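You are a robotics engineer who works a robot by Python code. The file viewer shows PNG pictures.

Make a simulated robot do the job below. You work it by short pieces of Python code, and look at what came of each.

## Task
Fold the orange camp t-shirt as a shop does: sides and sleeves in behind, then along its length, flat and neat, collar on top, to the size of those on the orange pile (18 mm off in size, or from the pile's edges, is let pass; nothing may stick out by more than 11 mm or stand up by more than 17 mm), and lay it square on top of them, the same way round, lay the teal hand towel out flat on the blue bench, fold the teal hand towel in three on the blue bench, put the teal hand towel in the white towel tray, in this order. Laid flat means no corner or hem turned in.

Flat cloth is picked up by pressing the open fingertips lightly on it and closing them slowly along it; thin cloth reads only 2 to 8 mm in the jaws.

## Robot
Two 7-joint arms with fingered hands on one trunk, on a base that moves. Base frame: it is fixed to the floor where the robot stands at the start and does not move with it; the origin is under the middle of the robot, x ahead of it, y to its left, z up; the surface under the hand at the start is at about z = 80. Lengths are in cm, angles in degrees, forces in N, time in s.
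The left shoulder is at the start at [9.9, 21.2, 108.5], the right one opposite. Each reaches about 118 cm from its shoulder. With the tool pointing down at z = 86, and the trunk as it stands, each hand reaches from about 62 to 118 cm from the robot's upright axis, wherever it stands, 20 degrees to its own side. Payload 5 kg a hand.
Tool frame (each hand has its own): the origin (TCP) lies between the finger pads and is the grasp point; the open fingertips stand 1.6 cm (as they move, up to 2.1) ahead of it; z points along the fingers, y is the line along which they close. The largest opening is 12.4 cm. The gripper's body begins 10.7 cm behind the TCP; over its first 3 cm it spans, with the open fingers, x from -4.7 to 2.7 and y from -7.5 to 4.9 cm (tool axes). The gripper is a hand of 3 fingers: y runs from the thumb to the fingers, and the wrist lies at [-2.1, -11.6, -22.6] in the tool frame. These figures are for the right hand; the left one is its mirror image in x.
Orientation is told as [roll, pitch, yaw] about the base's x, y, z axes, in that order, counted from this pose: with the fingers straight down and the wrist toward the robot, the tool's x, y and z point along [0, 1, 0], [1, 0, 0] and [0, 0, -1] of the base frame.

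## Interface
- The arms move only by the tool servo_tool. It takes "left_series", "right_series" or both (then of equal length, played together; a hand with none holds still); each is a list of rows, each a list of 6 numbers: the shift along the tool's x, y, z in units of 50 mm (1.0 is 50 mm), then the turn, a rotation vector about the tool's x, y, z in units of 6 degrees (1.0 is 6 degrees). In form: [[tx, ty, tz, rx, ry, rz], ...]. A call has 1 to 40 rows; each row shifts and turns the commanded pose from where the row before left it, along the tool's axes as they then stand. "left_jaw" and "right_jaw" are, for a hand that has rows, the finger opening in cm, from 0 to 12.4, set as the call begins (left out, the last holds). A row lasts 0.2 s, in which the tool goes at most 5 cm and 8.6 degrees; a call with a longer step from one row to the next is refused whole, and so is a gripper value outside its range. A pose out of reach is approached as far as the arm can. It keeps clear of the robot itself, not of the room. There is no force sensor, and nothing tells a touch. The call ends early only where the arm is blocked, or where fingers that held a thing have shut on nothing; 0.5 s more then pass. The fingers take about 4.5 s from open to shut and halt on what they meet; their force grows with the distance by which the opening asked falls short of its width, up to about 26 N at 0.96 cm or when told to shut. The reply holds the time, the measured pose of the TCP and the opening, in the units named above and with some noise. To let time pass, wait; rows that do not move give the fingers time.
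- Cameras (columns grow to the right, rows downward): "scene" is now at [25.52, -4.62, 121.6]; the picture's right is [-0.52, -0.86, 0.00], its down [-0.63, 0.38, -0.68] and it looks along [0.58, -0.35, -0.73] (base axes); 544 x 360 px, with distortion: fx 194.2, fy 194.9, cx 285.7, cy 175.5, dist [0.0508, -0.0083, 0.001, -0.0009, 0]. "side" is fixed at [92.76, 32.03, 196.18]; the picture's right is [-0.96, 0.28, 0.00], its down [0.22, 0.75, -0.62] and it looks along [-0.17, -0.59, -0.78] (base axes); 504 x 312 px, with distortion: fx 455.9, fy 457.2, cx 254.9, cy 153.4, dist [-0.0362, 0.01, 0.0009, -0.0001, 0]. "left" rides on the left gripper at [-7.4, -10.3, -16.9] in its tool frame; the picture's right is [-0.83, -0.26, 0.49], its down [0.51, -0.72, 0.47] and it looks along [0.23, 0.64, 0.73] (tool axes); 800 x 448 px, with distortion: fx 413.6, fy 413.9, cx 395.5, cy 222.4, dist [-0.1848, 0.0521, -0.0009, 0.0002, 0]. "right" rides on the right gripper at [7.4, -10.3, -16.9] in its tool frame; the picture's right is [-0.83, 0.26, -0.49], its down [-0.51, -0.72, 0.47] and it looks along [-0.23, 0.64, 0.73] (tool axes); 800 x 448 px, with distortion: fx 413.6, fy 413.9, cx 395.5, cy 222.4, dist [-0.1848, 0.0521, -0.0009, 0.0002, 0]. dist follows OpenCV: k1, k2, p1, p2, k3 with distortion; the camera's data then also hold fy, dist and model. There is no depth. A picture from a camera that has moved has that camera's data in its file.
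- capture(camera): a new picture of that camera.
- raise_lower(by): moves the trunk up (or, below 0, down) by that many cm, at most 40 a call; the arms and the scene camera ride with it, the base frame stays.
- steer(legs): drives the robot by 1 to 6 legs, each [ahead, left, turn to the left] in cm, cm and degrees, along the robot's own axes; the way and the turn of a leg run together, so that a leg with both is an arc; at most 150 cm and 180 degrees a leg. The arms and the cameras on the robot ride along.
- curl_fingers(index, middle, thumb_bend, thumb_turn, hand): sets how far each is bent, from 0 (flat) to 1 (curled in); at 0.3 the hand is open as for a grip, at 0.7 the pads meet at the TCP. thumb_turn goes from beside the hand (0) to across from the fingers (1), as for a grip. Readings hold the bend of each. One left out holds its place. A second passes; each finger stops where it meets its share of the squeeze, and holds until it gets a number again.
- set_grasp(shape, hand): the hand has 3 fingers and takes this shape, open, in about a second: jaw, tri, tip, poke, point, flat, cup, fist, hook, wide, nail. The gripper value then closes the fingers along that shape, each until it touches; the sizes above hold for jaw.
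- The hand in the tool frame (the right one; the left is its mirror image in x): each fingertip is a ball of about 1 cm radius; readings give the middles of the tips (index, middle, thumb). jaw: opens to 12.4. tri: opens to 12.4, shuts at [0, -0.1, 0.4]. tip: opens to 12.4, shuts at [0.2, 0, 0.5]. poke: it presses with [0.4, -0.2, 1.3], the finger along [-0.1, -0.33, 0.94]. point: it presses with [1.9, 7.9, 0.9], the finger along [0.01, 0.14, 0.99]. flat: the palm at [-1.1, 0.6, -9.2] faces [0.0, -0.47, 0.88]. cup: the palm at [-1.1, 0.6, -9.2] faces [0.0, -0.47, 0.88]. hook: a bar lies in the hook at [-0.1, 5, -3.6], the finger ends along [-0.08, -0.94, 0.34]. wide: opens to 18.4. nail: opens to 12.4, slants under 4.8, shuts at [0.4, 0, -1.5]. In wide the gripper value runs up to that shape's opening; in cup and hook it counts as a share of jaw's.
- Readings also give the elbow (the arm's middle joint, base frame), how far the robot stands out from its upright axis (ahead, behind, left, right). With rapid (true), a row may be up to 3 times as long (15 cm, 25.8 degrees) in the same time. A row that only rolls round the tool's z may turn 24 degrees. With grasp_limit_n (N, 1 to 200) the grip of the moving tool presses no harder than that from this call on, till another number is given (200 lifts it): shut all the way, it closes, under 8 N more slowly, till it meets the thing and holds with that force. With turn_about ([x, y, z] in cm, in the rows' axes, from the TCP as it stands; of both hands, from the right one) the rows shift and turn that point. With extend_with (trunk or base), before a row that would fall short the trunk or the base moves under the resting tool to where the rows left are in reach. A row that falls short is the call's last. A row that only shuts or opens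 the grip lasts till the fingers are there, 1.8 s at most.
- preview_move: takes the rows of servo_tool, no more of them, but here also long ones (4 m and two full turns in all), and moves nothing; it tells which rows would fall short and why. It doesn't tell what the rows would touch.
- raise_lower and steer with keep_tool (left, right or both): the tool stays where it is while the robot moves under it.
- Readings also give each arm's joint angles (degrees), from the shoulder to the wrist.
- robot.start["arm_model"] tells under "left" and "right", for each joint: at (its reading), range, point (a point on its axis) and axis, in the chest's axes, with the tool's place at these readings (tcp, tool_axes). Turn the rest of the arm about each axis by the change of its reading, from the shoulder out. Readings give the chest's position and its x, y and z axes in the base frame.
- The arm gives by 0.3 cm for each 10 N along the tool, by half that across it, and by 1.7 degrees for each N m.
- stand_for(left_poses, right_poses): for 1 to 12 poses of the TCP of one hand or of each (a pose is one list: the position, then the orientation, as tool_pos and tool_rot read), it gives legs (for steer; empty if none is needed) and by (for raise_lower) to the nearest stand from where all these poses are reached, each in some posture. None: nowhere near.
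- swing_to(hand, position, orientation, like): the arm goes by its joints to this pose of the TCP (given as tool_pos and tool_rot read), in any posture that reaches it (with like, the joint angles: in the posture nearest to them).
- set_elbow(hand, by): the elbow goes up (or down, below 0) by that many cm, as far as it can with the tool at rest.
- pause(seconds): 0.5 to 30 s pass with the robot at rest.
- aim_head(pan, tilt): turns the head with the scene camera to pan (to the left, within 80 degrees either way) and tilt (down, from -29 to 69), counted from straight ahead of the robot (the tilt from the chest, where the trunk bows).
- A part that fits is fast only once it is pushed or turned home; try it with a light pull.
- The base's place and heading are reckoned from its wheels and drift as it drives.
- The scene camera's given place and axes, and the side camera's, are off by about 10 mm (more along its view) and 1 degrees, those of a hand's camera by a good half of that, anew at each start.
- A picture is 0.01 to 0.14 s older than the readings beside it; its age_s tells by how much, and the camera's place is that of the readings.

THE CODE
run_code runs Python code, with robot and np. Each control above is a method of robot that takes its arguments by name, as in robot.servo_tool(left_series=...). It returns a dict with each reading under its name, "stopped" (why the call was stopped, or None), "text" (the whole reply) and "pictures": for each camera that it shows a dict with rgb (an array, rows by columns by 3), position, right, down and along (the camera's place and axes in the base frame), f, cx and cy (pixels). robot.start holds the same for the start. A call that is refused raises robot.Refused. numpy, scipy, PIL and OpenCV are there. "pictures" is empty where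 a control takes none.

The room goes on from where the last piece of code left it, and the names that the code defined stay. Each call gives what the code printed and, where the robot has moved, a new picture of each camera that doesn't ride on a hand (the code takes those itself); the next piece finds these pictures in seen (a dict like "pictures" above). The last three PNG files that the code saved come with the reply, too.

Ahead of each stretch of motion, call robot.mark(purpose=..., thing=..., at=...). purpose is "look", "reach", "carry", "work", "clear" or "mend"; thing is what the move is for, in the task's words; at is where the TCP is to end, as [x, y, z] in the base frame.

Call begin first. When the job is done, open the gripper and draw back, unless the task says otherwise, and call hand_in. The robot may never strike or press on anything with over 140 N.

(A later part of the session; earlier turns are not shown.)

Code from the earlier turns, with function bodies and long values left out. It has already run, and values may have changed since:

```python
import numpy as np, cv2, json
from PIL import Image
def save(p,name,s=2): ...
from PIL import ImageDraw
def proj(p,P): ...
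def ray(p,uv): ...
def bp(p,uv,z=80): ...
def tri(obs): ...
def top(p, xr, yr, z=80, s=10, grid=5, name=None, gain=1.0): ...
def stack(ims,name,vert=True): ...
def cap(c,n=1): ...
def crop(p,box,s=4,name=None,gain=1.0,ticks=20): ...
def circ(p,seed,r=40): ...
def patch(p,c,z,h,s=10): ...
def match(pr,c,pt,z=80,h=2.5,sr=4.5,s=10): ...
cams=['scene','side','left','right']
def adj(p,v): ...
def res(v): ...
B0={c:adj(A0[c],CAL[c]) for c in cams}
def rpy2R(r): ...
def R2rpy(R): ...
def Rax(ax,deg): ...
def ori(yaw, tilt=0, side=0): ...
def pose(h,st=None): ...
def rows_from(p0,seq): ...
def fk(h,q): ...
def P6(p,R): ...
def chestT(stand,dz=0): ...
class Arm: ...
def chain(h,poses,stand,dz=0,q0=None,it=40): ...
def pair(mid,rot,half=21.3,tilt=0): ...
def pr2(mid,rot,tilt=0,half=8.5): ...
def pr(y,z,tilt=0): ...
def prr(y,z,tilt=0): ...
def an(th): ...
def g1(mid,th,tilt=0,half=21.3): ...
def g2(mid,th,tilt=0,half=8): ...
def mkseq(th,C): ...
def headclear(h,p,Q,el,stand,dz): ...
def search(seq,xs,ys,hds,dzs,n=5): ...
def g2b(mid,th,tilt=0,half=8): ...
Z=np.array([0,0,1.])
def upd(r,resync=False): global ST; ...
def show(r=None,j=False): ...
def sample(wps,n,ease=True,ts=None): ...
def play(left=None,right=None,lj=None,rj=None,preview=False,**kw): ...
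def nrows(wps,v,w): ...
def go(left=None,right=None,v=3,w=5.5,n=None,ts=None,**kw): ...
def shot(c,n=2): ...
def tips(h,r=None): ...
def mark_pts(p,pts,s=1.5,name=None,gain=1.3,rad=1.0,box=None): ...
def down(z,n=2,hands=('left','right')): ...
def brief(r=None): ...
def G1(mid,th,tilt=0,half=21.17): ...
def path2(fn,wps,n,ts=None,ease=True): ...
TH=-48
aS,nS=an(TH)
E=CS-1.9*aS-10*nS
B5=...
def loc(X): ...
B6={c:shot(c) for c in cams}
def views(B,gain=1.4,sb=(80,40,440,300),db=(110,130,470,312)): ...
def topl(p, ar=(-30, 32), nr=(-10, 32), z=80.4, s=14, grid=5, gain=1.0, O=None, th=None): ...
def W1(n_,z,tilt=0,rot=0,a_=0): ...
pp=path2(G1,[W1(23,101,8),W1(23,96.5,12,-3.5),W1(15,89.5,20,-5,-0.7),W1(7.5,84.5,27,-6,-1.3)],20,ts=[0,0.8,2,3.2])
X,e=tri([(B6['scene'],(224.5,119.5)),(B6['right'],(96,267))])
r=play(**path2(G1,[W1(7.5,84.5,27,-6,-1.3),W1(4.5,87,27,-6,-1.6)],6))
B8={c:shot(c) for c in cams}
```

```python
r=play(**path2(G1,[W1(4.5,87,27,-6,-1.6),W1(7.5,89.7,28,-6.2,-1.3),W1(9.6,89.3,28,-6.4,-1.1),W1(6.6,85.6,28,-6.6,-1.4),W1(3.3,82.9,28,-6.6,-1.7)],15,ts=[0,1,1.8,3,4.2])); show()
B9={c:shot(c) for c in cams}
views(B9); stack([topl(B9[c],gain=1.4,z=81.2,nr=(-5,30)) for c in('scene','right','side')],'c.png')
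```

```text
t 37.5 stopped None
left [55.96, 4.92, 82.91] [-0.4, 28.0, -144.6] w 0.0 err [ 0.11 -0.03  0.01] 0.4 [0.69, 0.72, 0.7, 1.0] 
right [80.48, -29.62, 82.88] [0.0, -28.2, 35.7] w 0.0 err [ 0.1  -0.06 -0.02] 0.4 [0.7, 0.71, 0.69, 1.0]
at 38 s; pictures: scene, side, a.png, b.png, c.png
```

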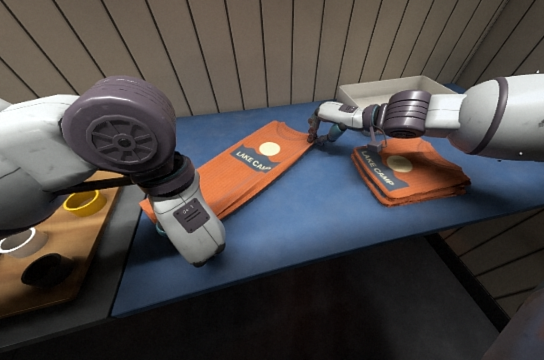

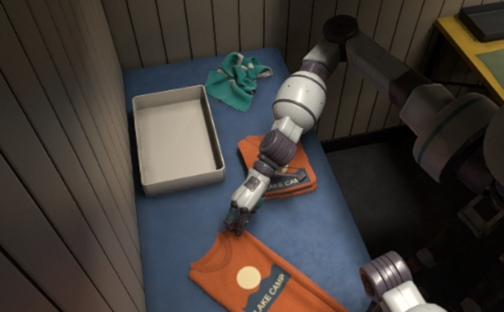

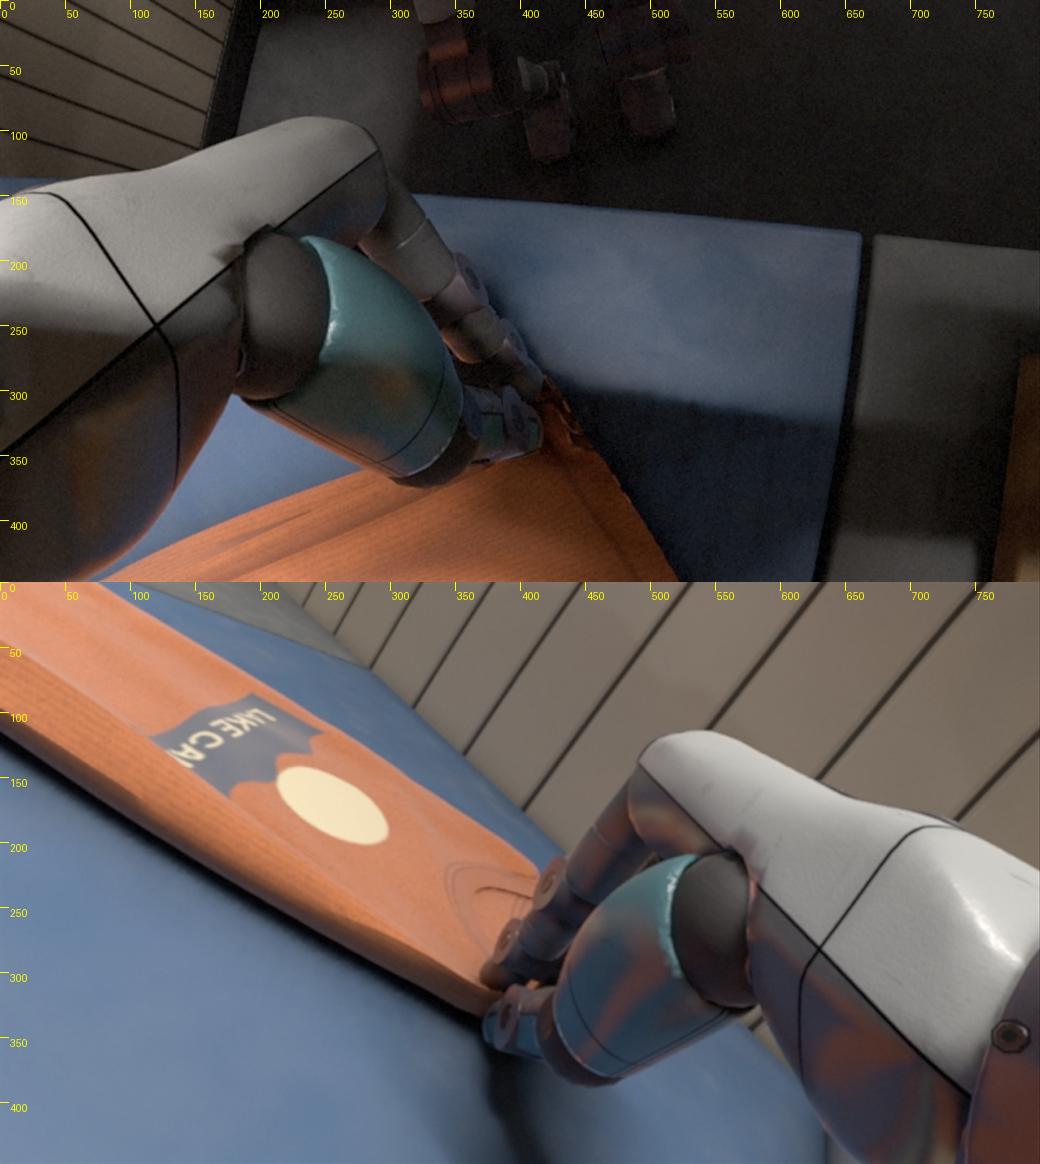

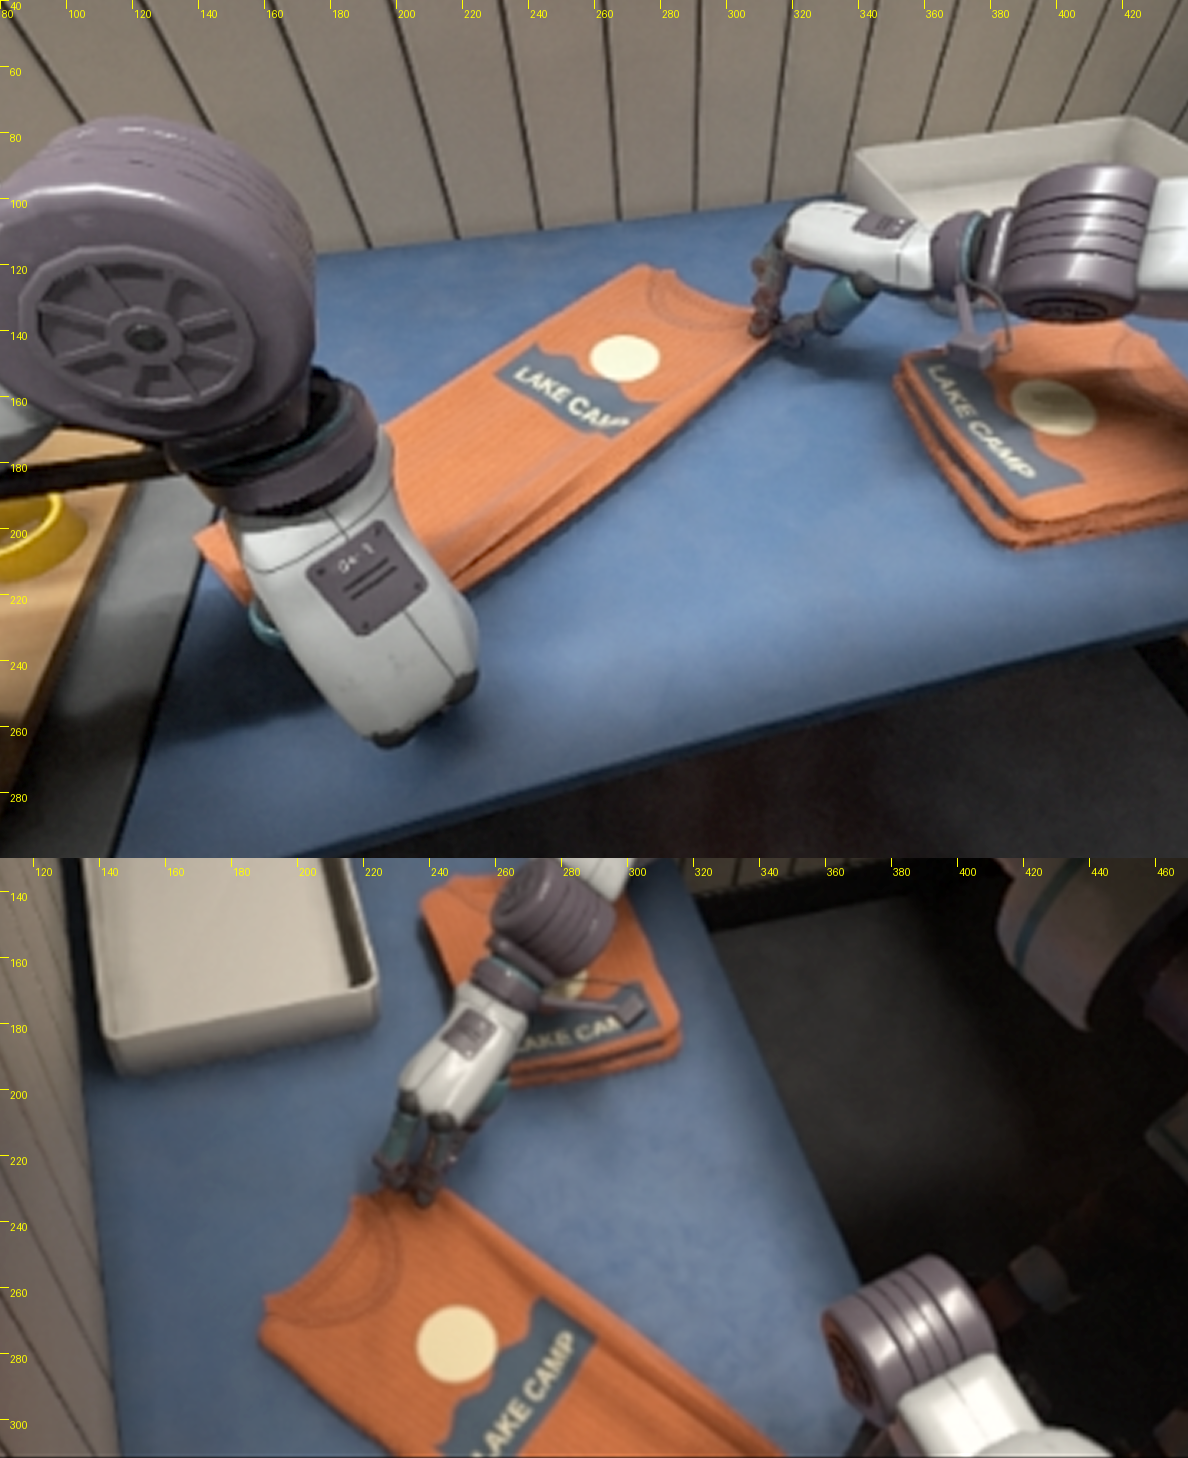

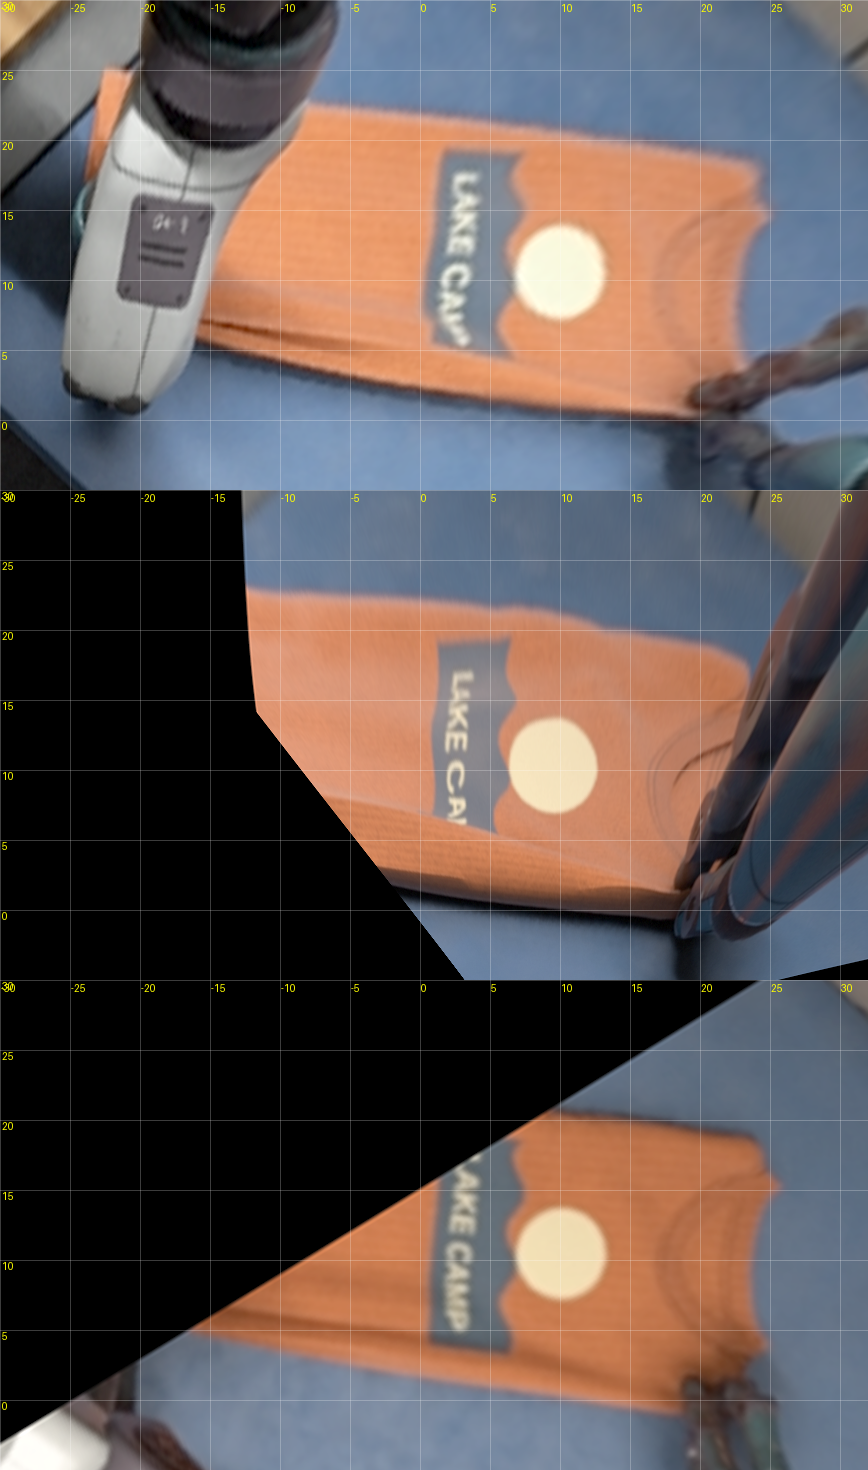

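```python
robot.mark(purpose='clear',thing='orange camp t-shirt',at=list(G1(E+0*nS+97*Z,TH-6.6)[1][0]))
r=play(**path2(G1,[W1(3.3,82.9,28,-6.6,-1.7),W1(3.0,83.2,28,-6.6,-1.7)],5),lj=2.8,rj=2.8)
r=play(**path2(G1,[W1(3.0,83.2,28,-6.6,-1.7),W1(-0.5,86,26,-6.6,-2),W1(0,98,8,-6.6,-1.7)],11,ts=[0,1,2.3]),lj=4.5,rj=4.5); show()
B10={c:shot(c,3) for c in cams}
views(B10); stack([topl(B10[c],gain=1.4,z=81.2,nr=(-5,30)) for c in('scene','right','side')],'c.png')
```

```text
t 42.3 stopped None
left [53.58, 2.69, 98.03] [0.0, 8.0, -144.8] w 4.44 err [ 0.18 -0.05  0.03] 0.2 [0.55, 0.55, 0.56, 1.0] 
right [78.02, -31.84, 97.92] [0.1, -7.9, 35.4] w 4.55 err [ 0.1  -0.07 -0.08] 0.1 [0.56, 0.56, 0.55, 1.0]
at 42 s; pictures: scene, side, a.png, b.png, c.png
```

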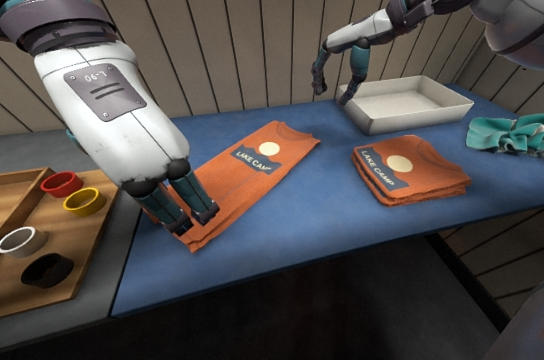

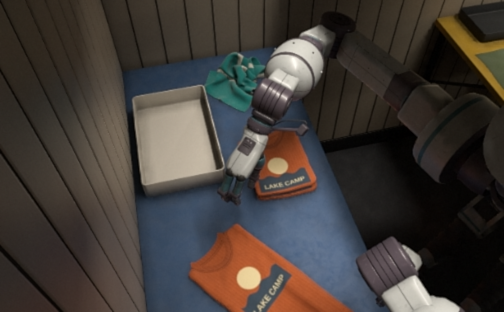

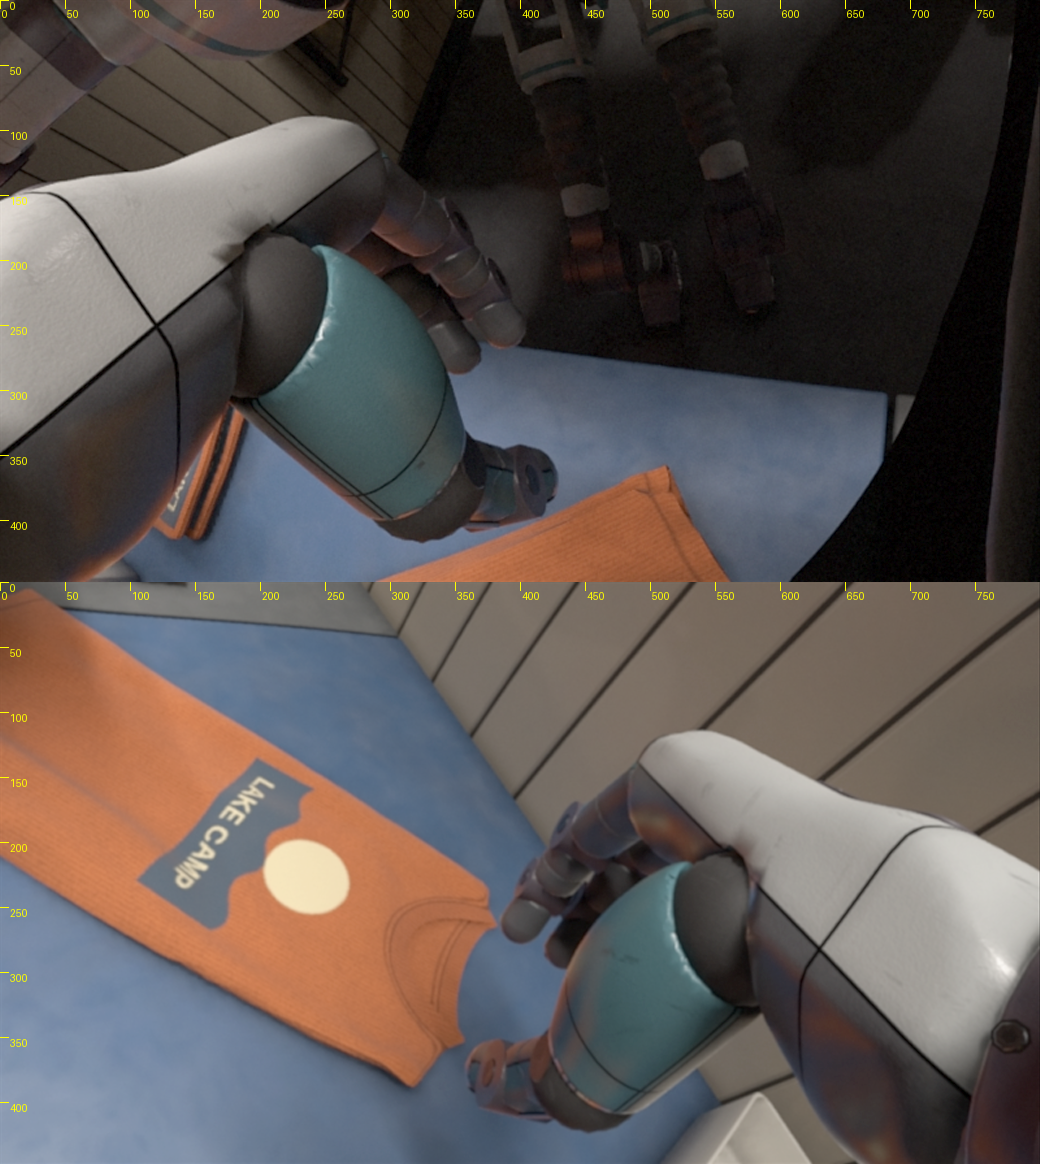

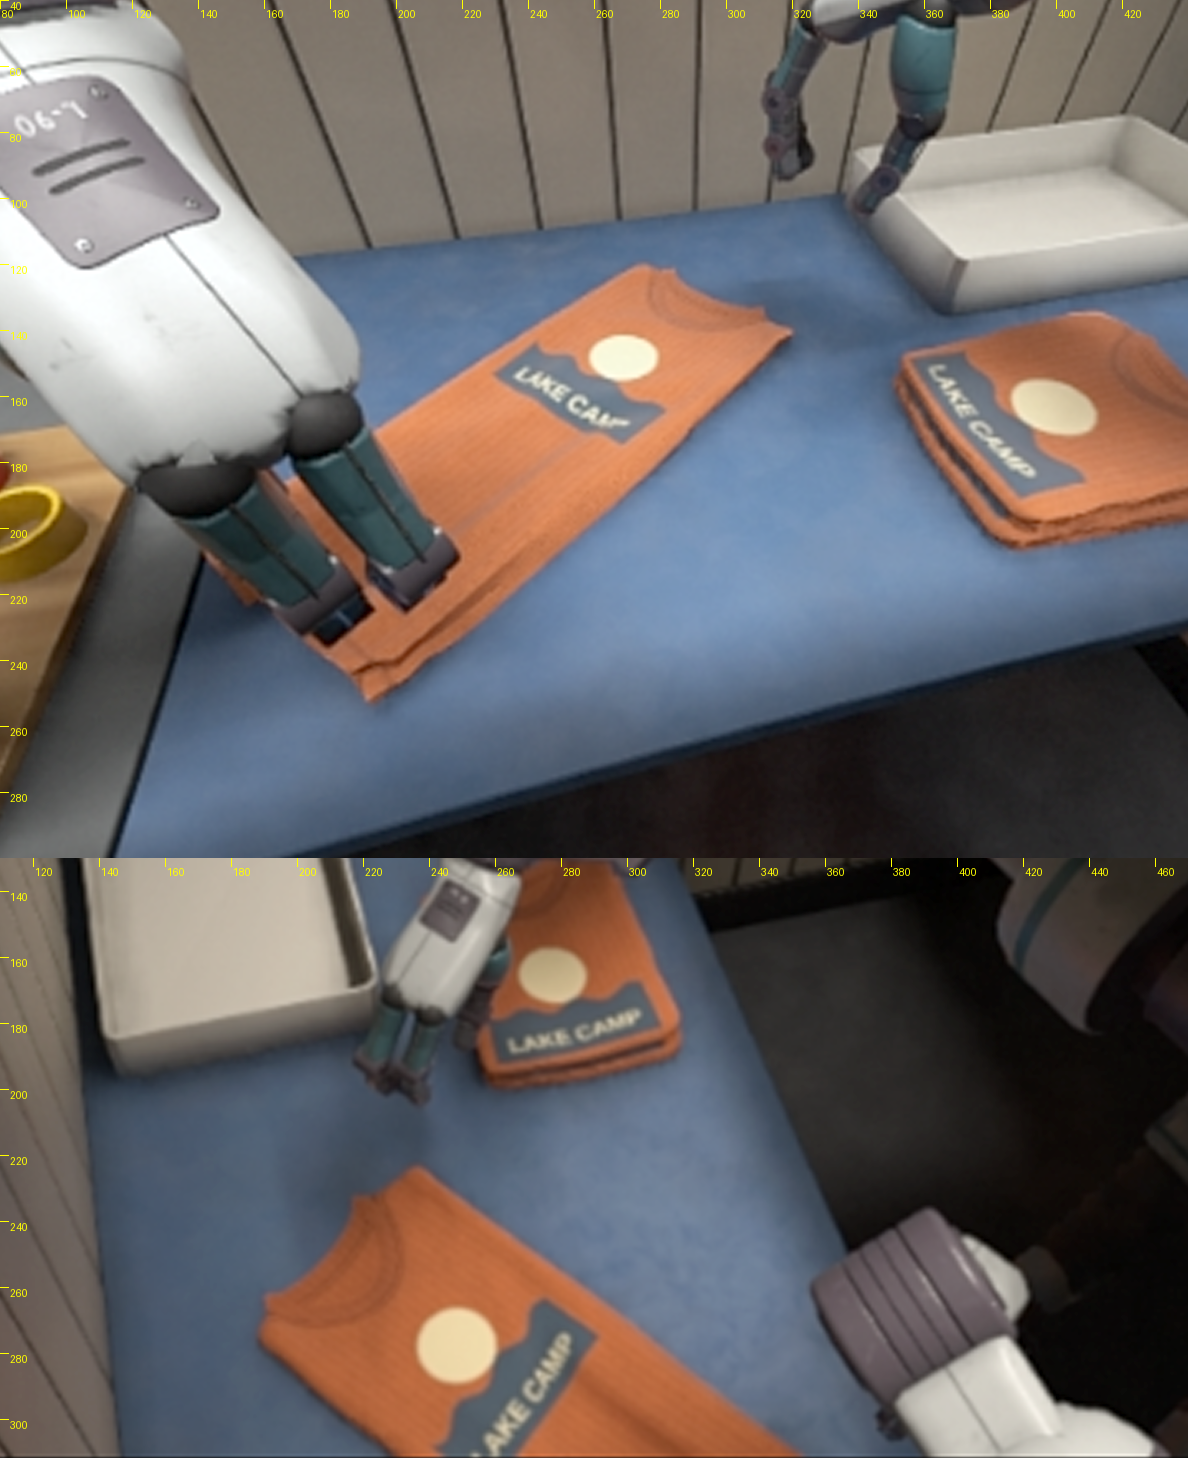

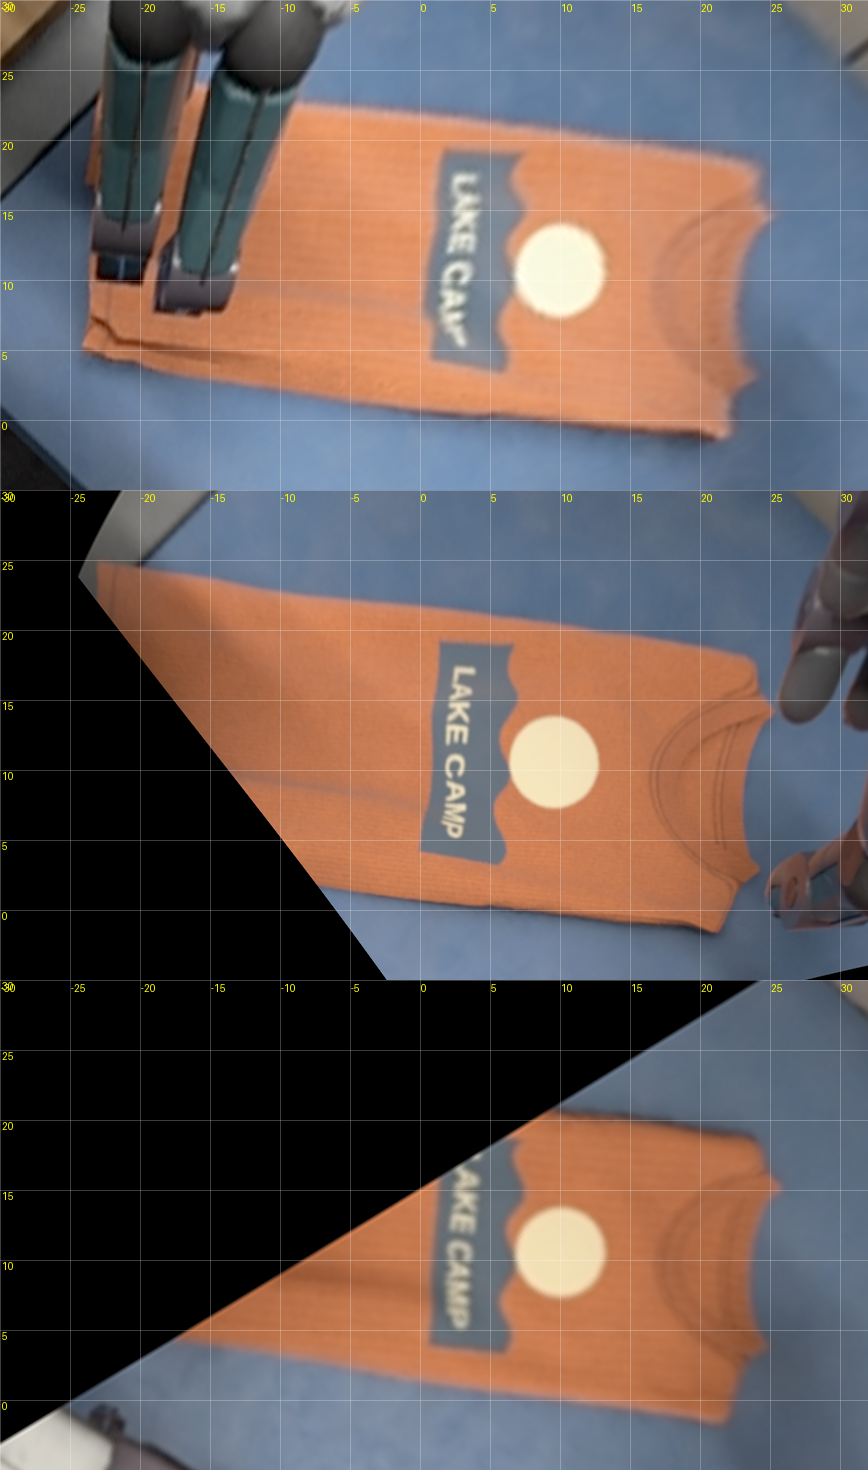

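```python
crop(B10['right'],(0,0,400,400),3,'a.png',gain=1.2)
crop(B10['scene'],(170,110,330,260),7,'b.png',gain=1.2)
crop(B10['side'],(180,210,350,312),7,'c.png',gain=1.2)
```

```text
at 42 s; pictures: a.png, b.png, c.png
```

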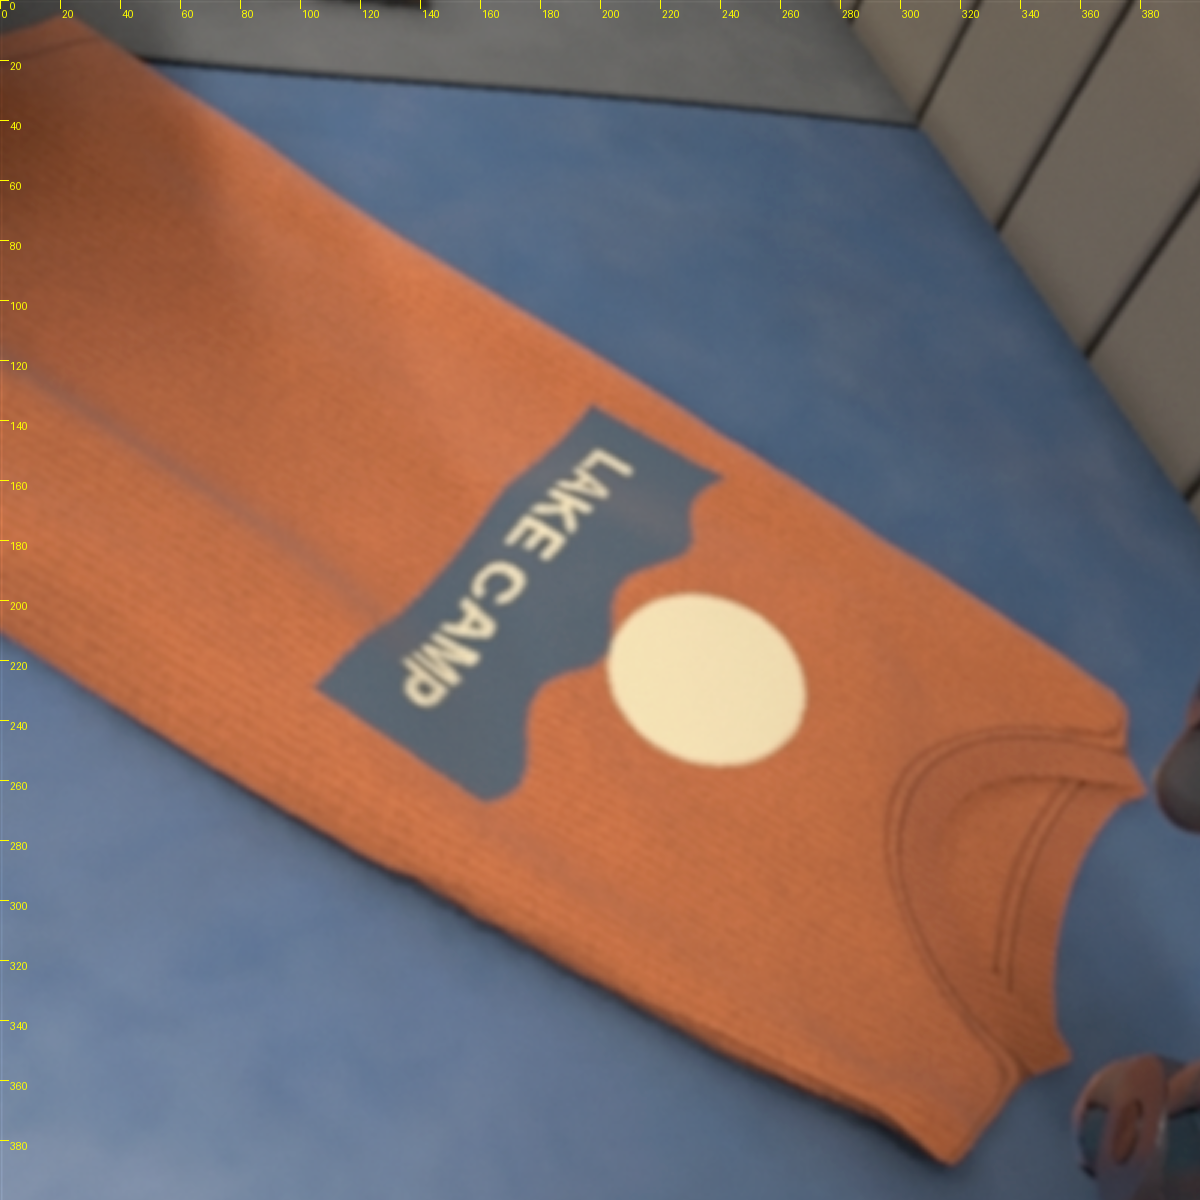

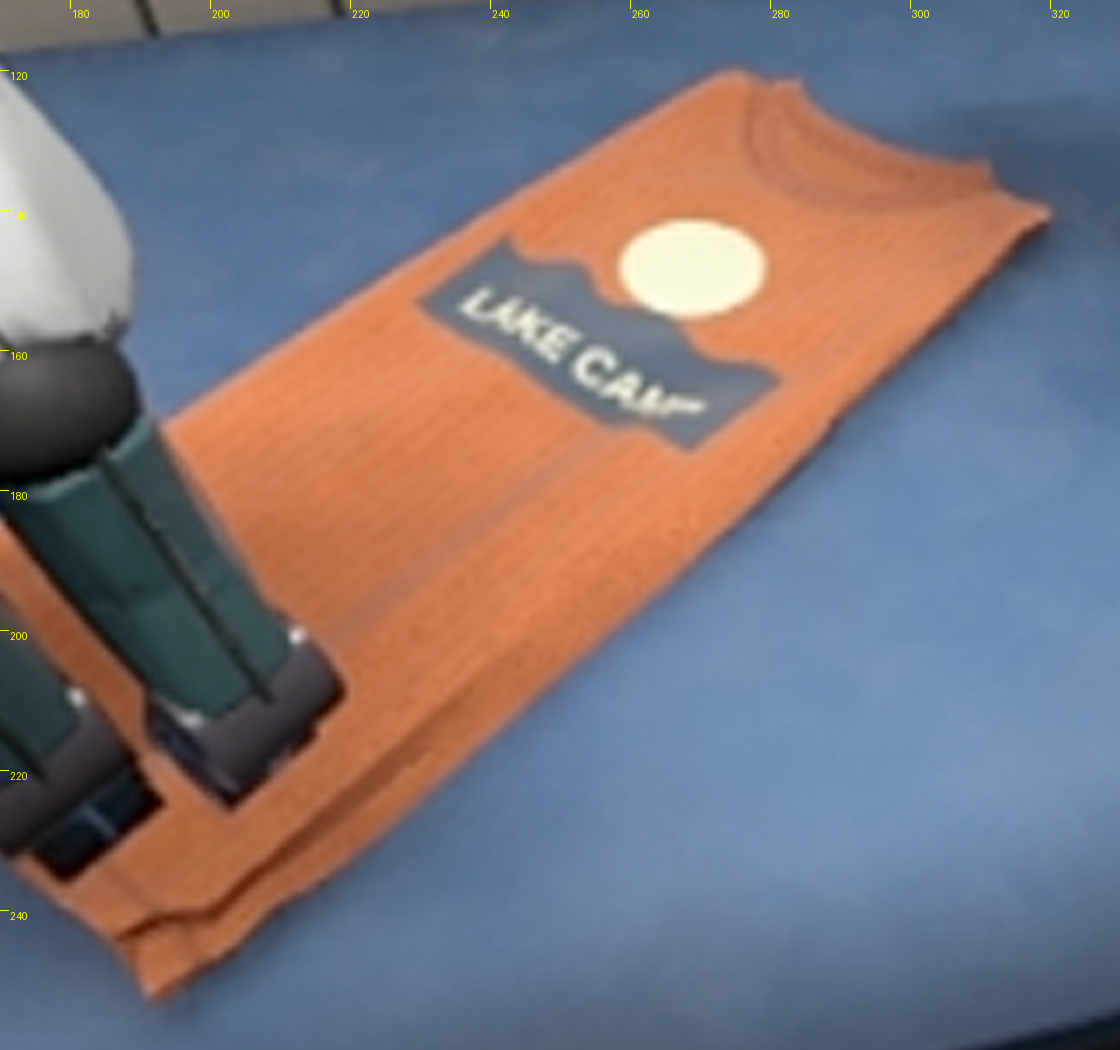

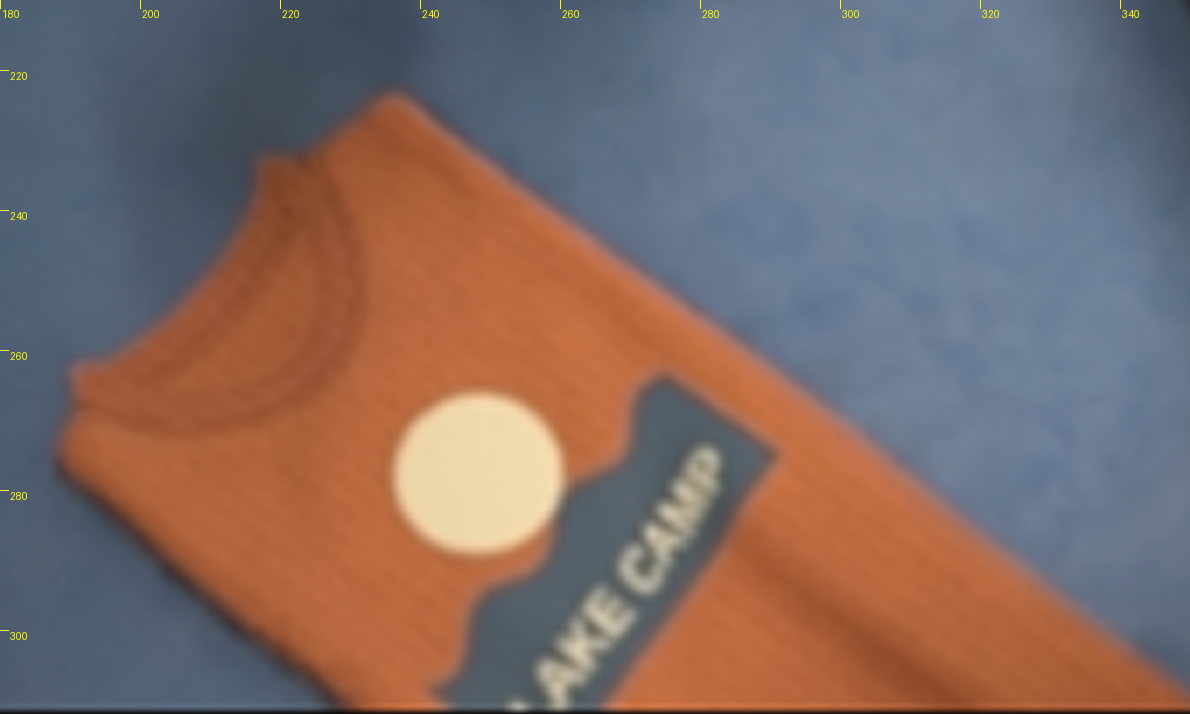

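```python
pts={'pBR':[('right',(104.5,229)),('scene',(268.5,174.7)),('side',(291.3,275))],
'pTR':[('right',(161,267.5)),('scene',(282,164.3)),('side',(275,263))],
'pBL':[('right',(197,134.5)),('scene',(229.3,153))],
'pTL':[('right',(241.5,159)),('scene',(242.7,143.3)),('side',(240.7,308.3))],
'circ':[('right',(235.3,226.3)),('scene',(268.9,148.2)),('side',(248.3,277.5))],
'colR':[('right',(357.5,353)),('scene',(311.5,132.7)),('side',(216.5,232))],
'colL':[('right',(382.5,264.5)),('scene',(284,121)),('side',(189.7,262))],
'shR':[('right',(317,389)),('scene',(320.5,140.3)),('side',(236.5,222.7))],
'hemR':[('scene',(191.5,253.5)),('left',(514,358))]}
PS={}
for k,o in pts.items():
    X,e=tri([(B10[c],uv) for c,uv in o]); PS[k]=X; print(k,loc(X),X.round(1),e)
print('hemL',loc(bp(B10['right'],(20,4),81.2)[0]))
for uv in[(0,211),(100,273),(200,331),(290,373)]: print('near edge',loc(bp(B10['right'],uv,80.7)[0]))
for uv in[(100,56),(200,118),(300,183),(370,229)]: print('far edge',loc(bp(B10['right'],uv,81.3)[0]))
crop(B10['left'],(400,300,600,448),5,'a.png',gain=1.3)
```

```text
pBR [ 0.3  4.1 81.7] [ 70.  -13.3  81.7] [0.27, 0.06, 0.24]
pTR [ 5.8  3.2 81.4] [ 73.1 -17.9  81.4] [0.27, 0.07, 0.22]
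pBL [ 1.4 18.9 81.6] [81.8 -4.2 81.6] [0.07, 0.07]
pTL [ 7.  18.6 81.6] [85.3 -8.5 81.6] [0.23, 0.07, 0.19]
circ [ 9.8 10.5 81.3] [ 81.1 -16.   81.3] [0.29, 0.06, 0.25]
colR [25.   3.4 80.4] [ 86.1 -32.   80.4] [0.33, 0.11, 0.24]
colL [26.  15.  80.6] [ 95.3 -25.   80.6] [0.3, 0.16, 0.23]
shR [21.4 -1.6 81.5] [ 79.9 -32.7  81.5] [0.3, 0.13, 0.21]
hemR [-24.3   5.1  81.1] [54.3  5.7 81.1] [0.07, 0.07]
hemL [-23.2  24.8  81.2]
near edge [-7.6  2.  80.7]
near edge [ 1.6  0.8 80.7]
near edge [10.6 -0.3 80.7]
near edge [18.7 -0.9 80.7]
far edge [-12.8  23.2  81.3]
far edge [ 0.5 21.7 81.3]
far edge [13.6 19.8 81.3]
far edge [23.  18.2 81.3]
at 42 s; pictures: a.png
```

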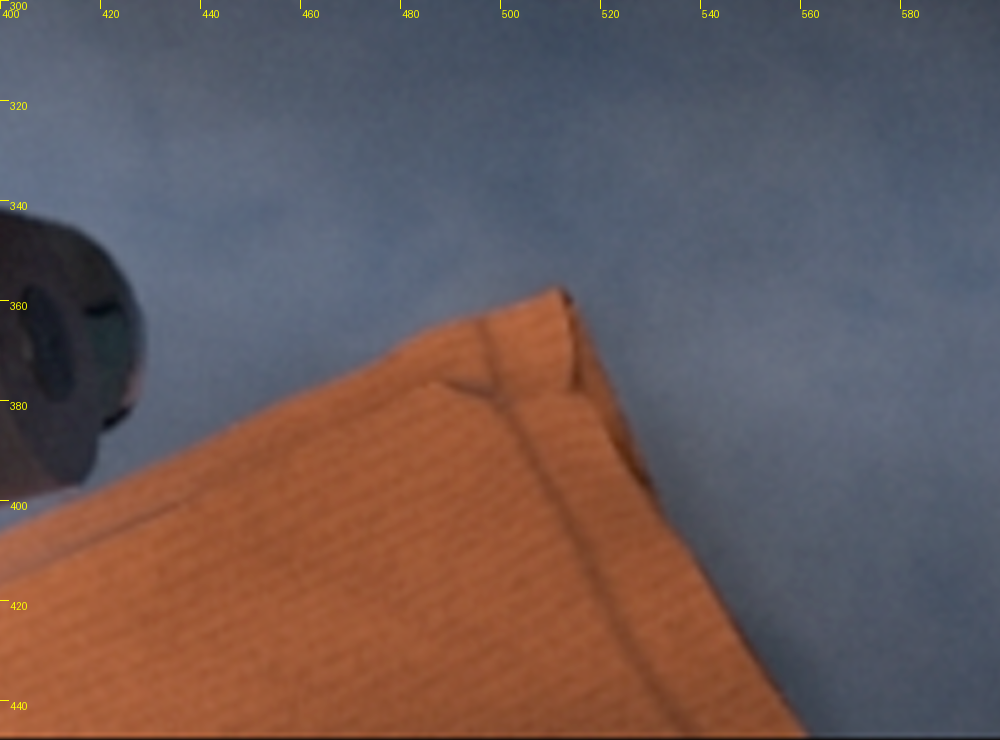

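```python
for k,o in {'colFar':[('right',(347.5,232)),('side',(247,135.3)),('scene',(361,112))],'colNear':[('right',(318,299)),('side',(279,128.3)),('scene',(384,126))],
 'shNear':[('right',(285,317.5)),('side',(294.5,129.5)),('scene',(391,133))],'shFar':[('right',(344,199)),('side',(237.3,142))],
 'botNear':[('right',(266.5,334.5)),('scene',(390,145.5))]}.items():
    X,e=tri([(B0[c],uv) for c,uv in o]); print(k,X.round(1),e)
print('fold edge',bp(B0['right'],[(130,197),(160,163),(190,134)],83.2).round(1),bp(B0['right'],[(111,220)],81).round(1),bp(B0['side'],[(270,199.5),(290,196),(310,191)],80.4).round(1),bp(B0['scene'],[(308,143),(320,155),(330,162)],80.4).round(1))
print('near edge',bp(B0['right'],[(130,243),(200,289),(260,330)],80.3).round(1))
TH2=-53.3; M2=E+0.4*aS+11.15*nS; print(M2)
def G2(mid,th,tilt=0,half=7.95):
    a,n=an(th); mid=np.array(mid,float); return (mid+half*n,ori(th,-tilt)),(mid-half*n,ori(180+th,tilt))
s2=[G2(M2+95*Z,TH2),G2(M2+82*Z,TH2),G2(M2+108*Z,TH2),G2([66,-40,112],-75),G2([62.6,-62,109],-90),G2([62.6,-51,98],-90,12),G2([62.6,-40,87],-90,25)]
search(s2,(-5,0,4,8,12),(-10,-16,-22,-28,-34),(-10,0,8,15,25),(0,10),12)
r=robot.stand_for(left_poses=[P6(*s[0]) for s in s2],right_poses=[P6(*s[1]) for s in s2]); print(r['text'])
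r=go(left=[s[0] for s in s2],right=[s[1] for s in s2],n=39,preview=True)
```

```text
colFar [ 68.4 -62.7  82.8] [0.1, 0.08, 0.12]
colNear [ 57.6 -62.6  82.8] [0.16, 0.13, 0.23]
shNear [ 53.2 -59.9  83.8] [0.14, 0.12, 0.18]
shFar [ 72.4 -60.1  83.7] [0.06, 0.06]
botNear [ 51.6 -59.4  80.2] [0.0, 0.0]
fold edge [[ 56.5 -38.4  83.2]
 [ 62.3 -38.2  83.2]
 [ 68.4 -38.4  83.2]] [[ 53.9 -37.7  81. ]] [[ 68.3 -38.3  80.4]
 [ 62.1 -37.8  80.4]
 [ 55.7 -37.7  80.4]] [[ 66.1 -37.7  80.4]
 [ 59.4 -37.5  80.4]
 [ 55.4 -38.1  80.4]]
near edge [[ 53.  -40.9  80.3]
 [ 52.5 -50.3  80.3]
 [ 51.7 -58.5  80.3]]
[75.35092064 -8.61578256  0.        ]
(0.0, -4, 4, -28, 15, 10, [[49, 54, 38, 30, 5, 22, 36], [7, 5, 7, 17, 19, 6, 4]], [37, 44])
(0.0, -3, 4, -28, 15, 0, [[43, 49, 33, 28, 3, 21, 35], [7, 7, 5, 23, 13, 9, 4]], [34, 40])
(0.0, -2, 0, -28, 15, 10, [[48, 53, 38, 28, 2, 20, 33], [5, 3, 5, 23, 21, 11, 10]], [36, 47])
(0.0, -2, 4, -22, 8, 0, [[45, 46, 34, 30, 4, 23, 38], [4, 4, 2, 23, 14, 14, 7]], [34, 41])
(0.0, -2, 4, -22, 8, 10, [[46, 49, 40, 33, 6, 25, 39], [4, 2, 4, 21, 20, 11, 7]], [37, 45])
(0.0, -2, 8, -10, 0, 10, [[34, 37, 36, 31, 2, 22, 39], [8, 5, 8, 25, 14, 17, 7]], [35, 47])
(0.0, -2, 8, -22, 8, 10, [[39, 42, 40, 34, 8, 26, 41], [5, 3, 6, 16, 18, 6, 2]], [38, 42])
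(0.0, -2, 12, -10, 0, 10, [[28, 31, 30, 32, 4, 23, 39], [10, 7, 10, 20, 12, 12, 2]], [36, 44])
(0.0, -1, 8, -22, 8, 0, [[40, 40, 34, 32, 6, 25, 39], [6, 5, 4, 22, 12, 9, 1]], [35, 38])
(0.0, -1, 12, -10, 0, 0, [[29, 28, 34, 30, 2, 22, 36], [10, 9, 9, 19, 5, 15, 1]], [33, 40])
(0.0, 0, 0, -22, 8, 0, [[44, 50, 33, 28, 1, 21, 36], [2, 2, 0, 23, 16, 19, 12]], [33, 44])
(0.0, 0, 0, -22, 8, 10, [[50, 56, 39, 31, 4, 23, 36], [2, 0, 2, 27, 23, 16, 13]], [36, 48])
legs: [[0.0, -15.0, 0.0], [0.0, 0.0, -15.0]]
by: 10.0
left hand would fall short: row 28, 29, 30, 31, 32, 33 (row 28: joint 2 at its end (1 is at the shoulder); short by 4.5 cm and 3.0 degrees; another posture of the arm reaches the last pose; with extend_with the robot looks for a place from which the rows are in reach)
left fingertips at the last pose, as now bent (base frame): [[69.9, -43.1, 87.8], [72.2, -43.1, 87.8], [70.7, -37.1, 85.2]]
right fingertips at the last pose, as now bent (base frame): [[53.8, -37.4, 85.2], [56.2, -37.4, 85.2], [54.7, -43.4, 88.1]]
at 42 s; pictures: scene, side
```

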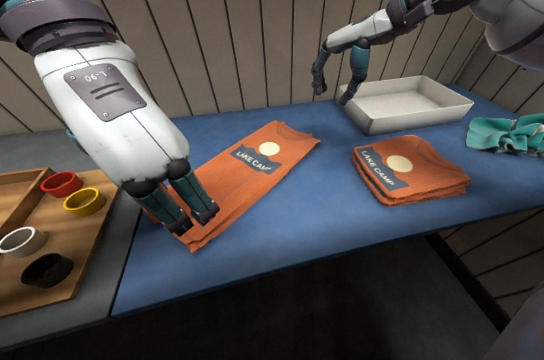

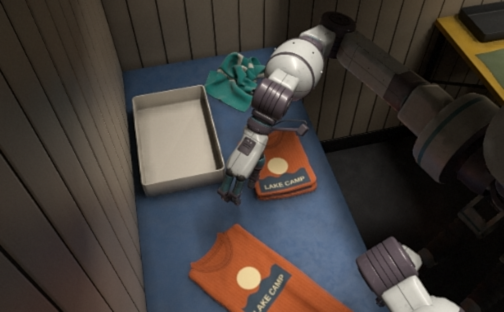

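```python
s3=s2[4:]
search(s3,(2,5,8),(-22,-28,-34,-40),(-15,-8,0,8,15),(0,),10)
pp_=[[-26,y,80] for y in range(-100,30,10)]
stack([mark_pts(B10['left'],pp_,1.4,gain=2.6),mark_pts(B5['left'],pp_,1.4,gain=2.6)],'a.png')
stack([mark_pts(B10['side'],pp_,3,gain=1.8,box=(280,0,504,312)),mark_pts(B6['side'],pp_,3,gain=1.8,box=(280,0,504,312))],'b.png',False)
```

```text
(0.0, -14, 2, -28, 0, 0, [[21, 38, 40], [27, 17, 14]], [41, 39])
(0.0, -13, 2, -22, 0, 0, [[14, 32, 43], [23, 19, 13]], [38, 41])
(0.0, -13, 5, -22, -8, 0, [[25, 43, 33], [25, 19, 13]], [43, 38])
(0.0, -12, 2, -34, 8, 0, [[17, 34, 44], [24, 13, 12]], [39, 38])
(0.0, -11, 2, -22, -8, 0, [[24, 42, 38], [25, 23, 11]], [43, 40])
(0.0, -10, 2, -28, 8, 0, [[10, 29, 42], [22, 14, 10]], [37, 40])
(0.0, -10, 5, -28, 0, 0, [[22, 40, 35], [26, 13, 10]], [41, 36])
(0.0, -9, 2, -40, 8, 0, [[24, 40, 43], [21, 12, 9]], [42, 37])
(0.0, -9, 2, -40, 15, 0, [[15, 31, 43], [19, 9, 11]], [38, 38])
(0.0, -9, 5, -22, 0, 0, [[15, 33, 38], [22, 15, 9]], [38, 39])
at 42 s; pictures: a.png, b.png
```

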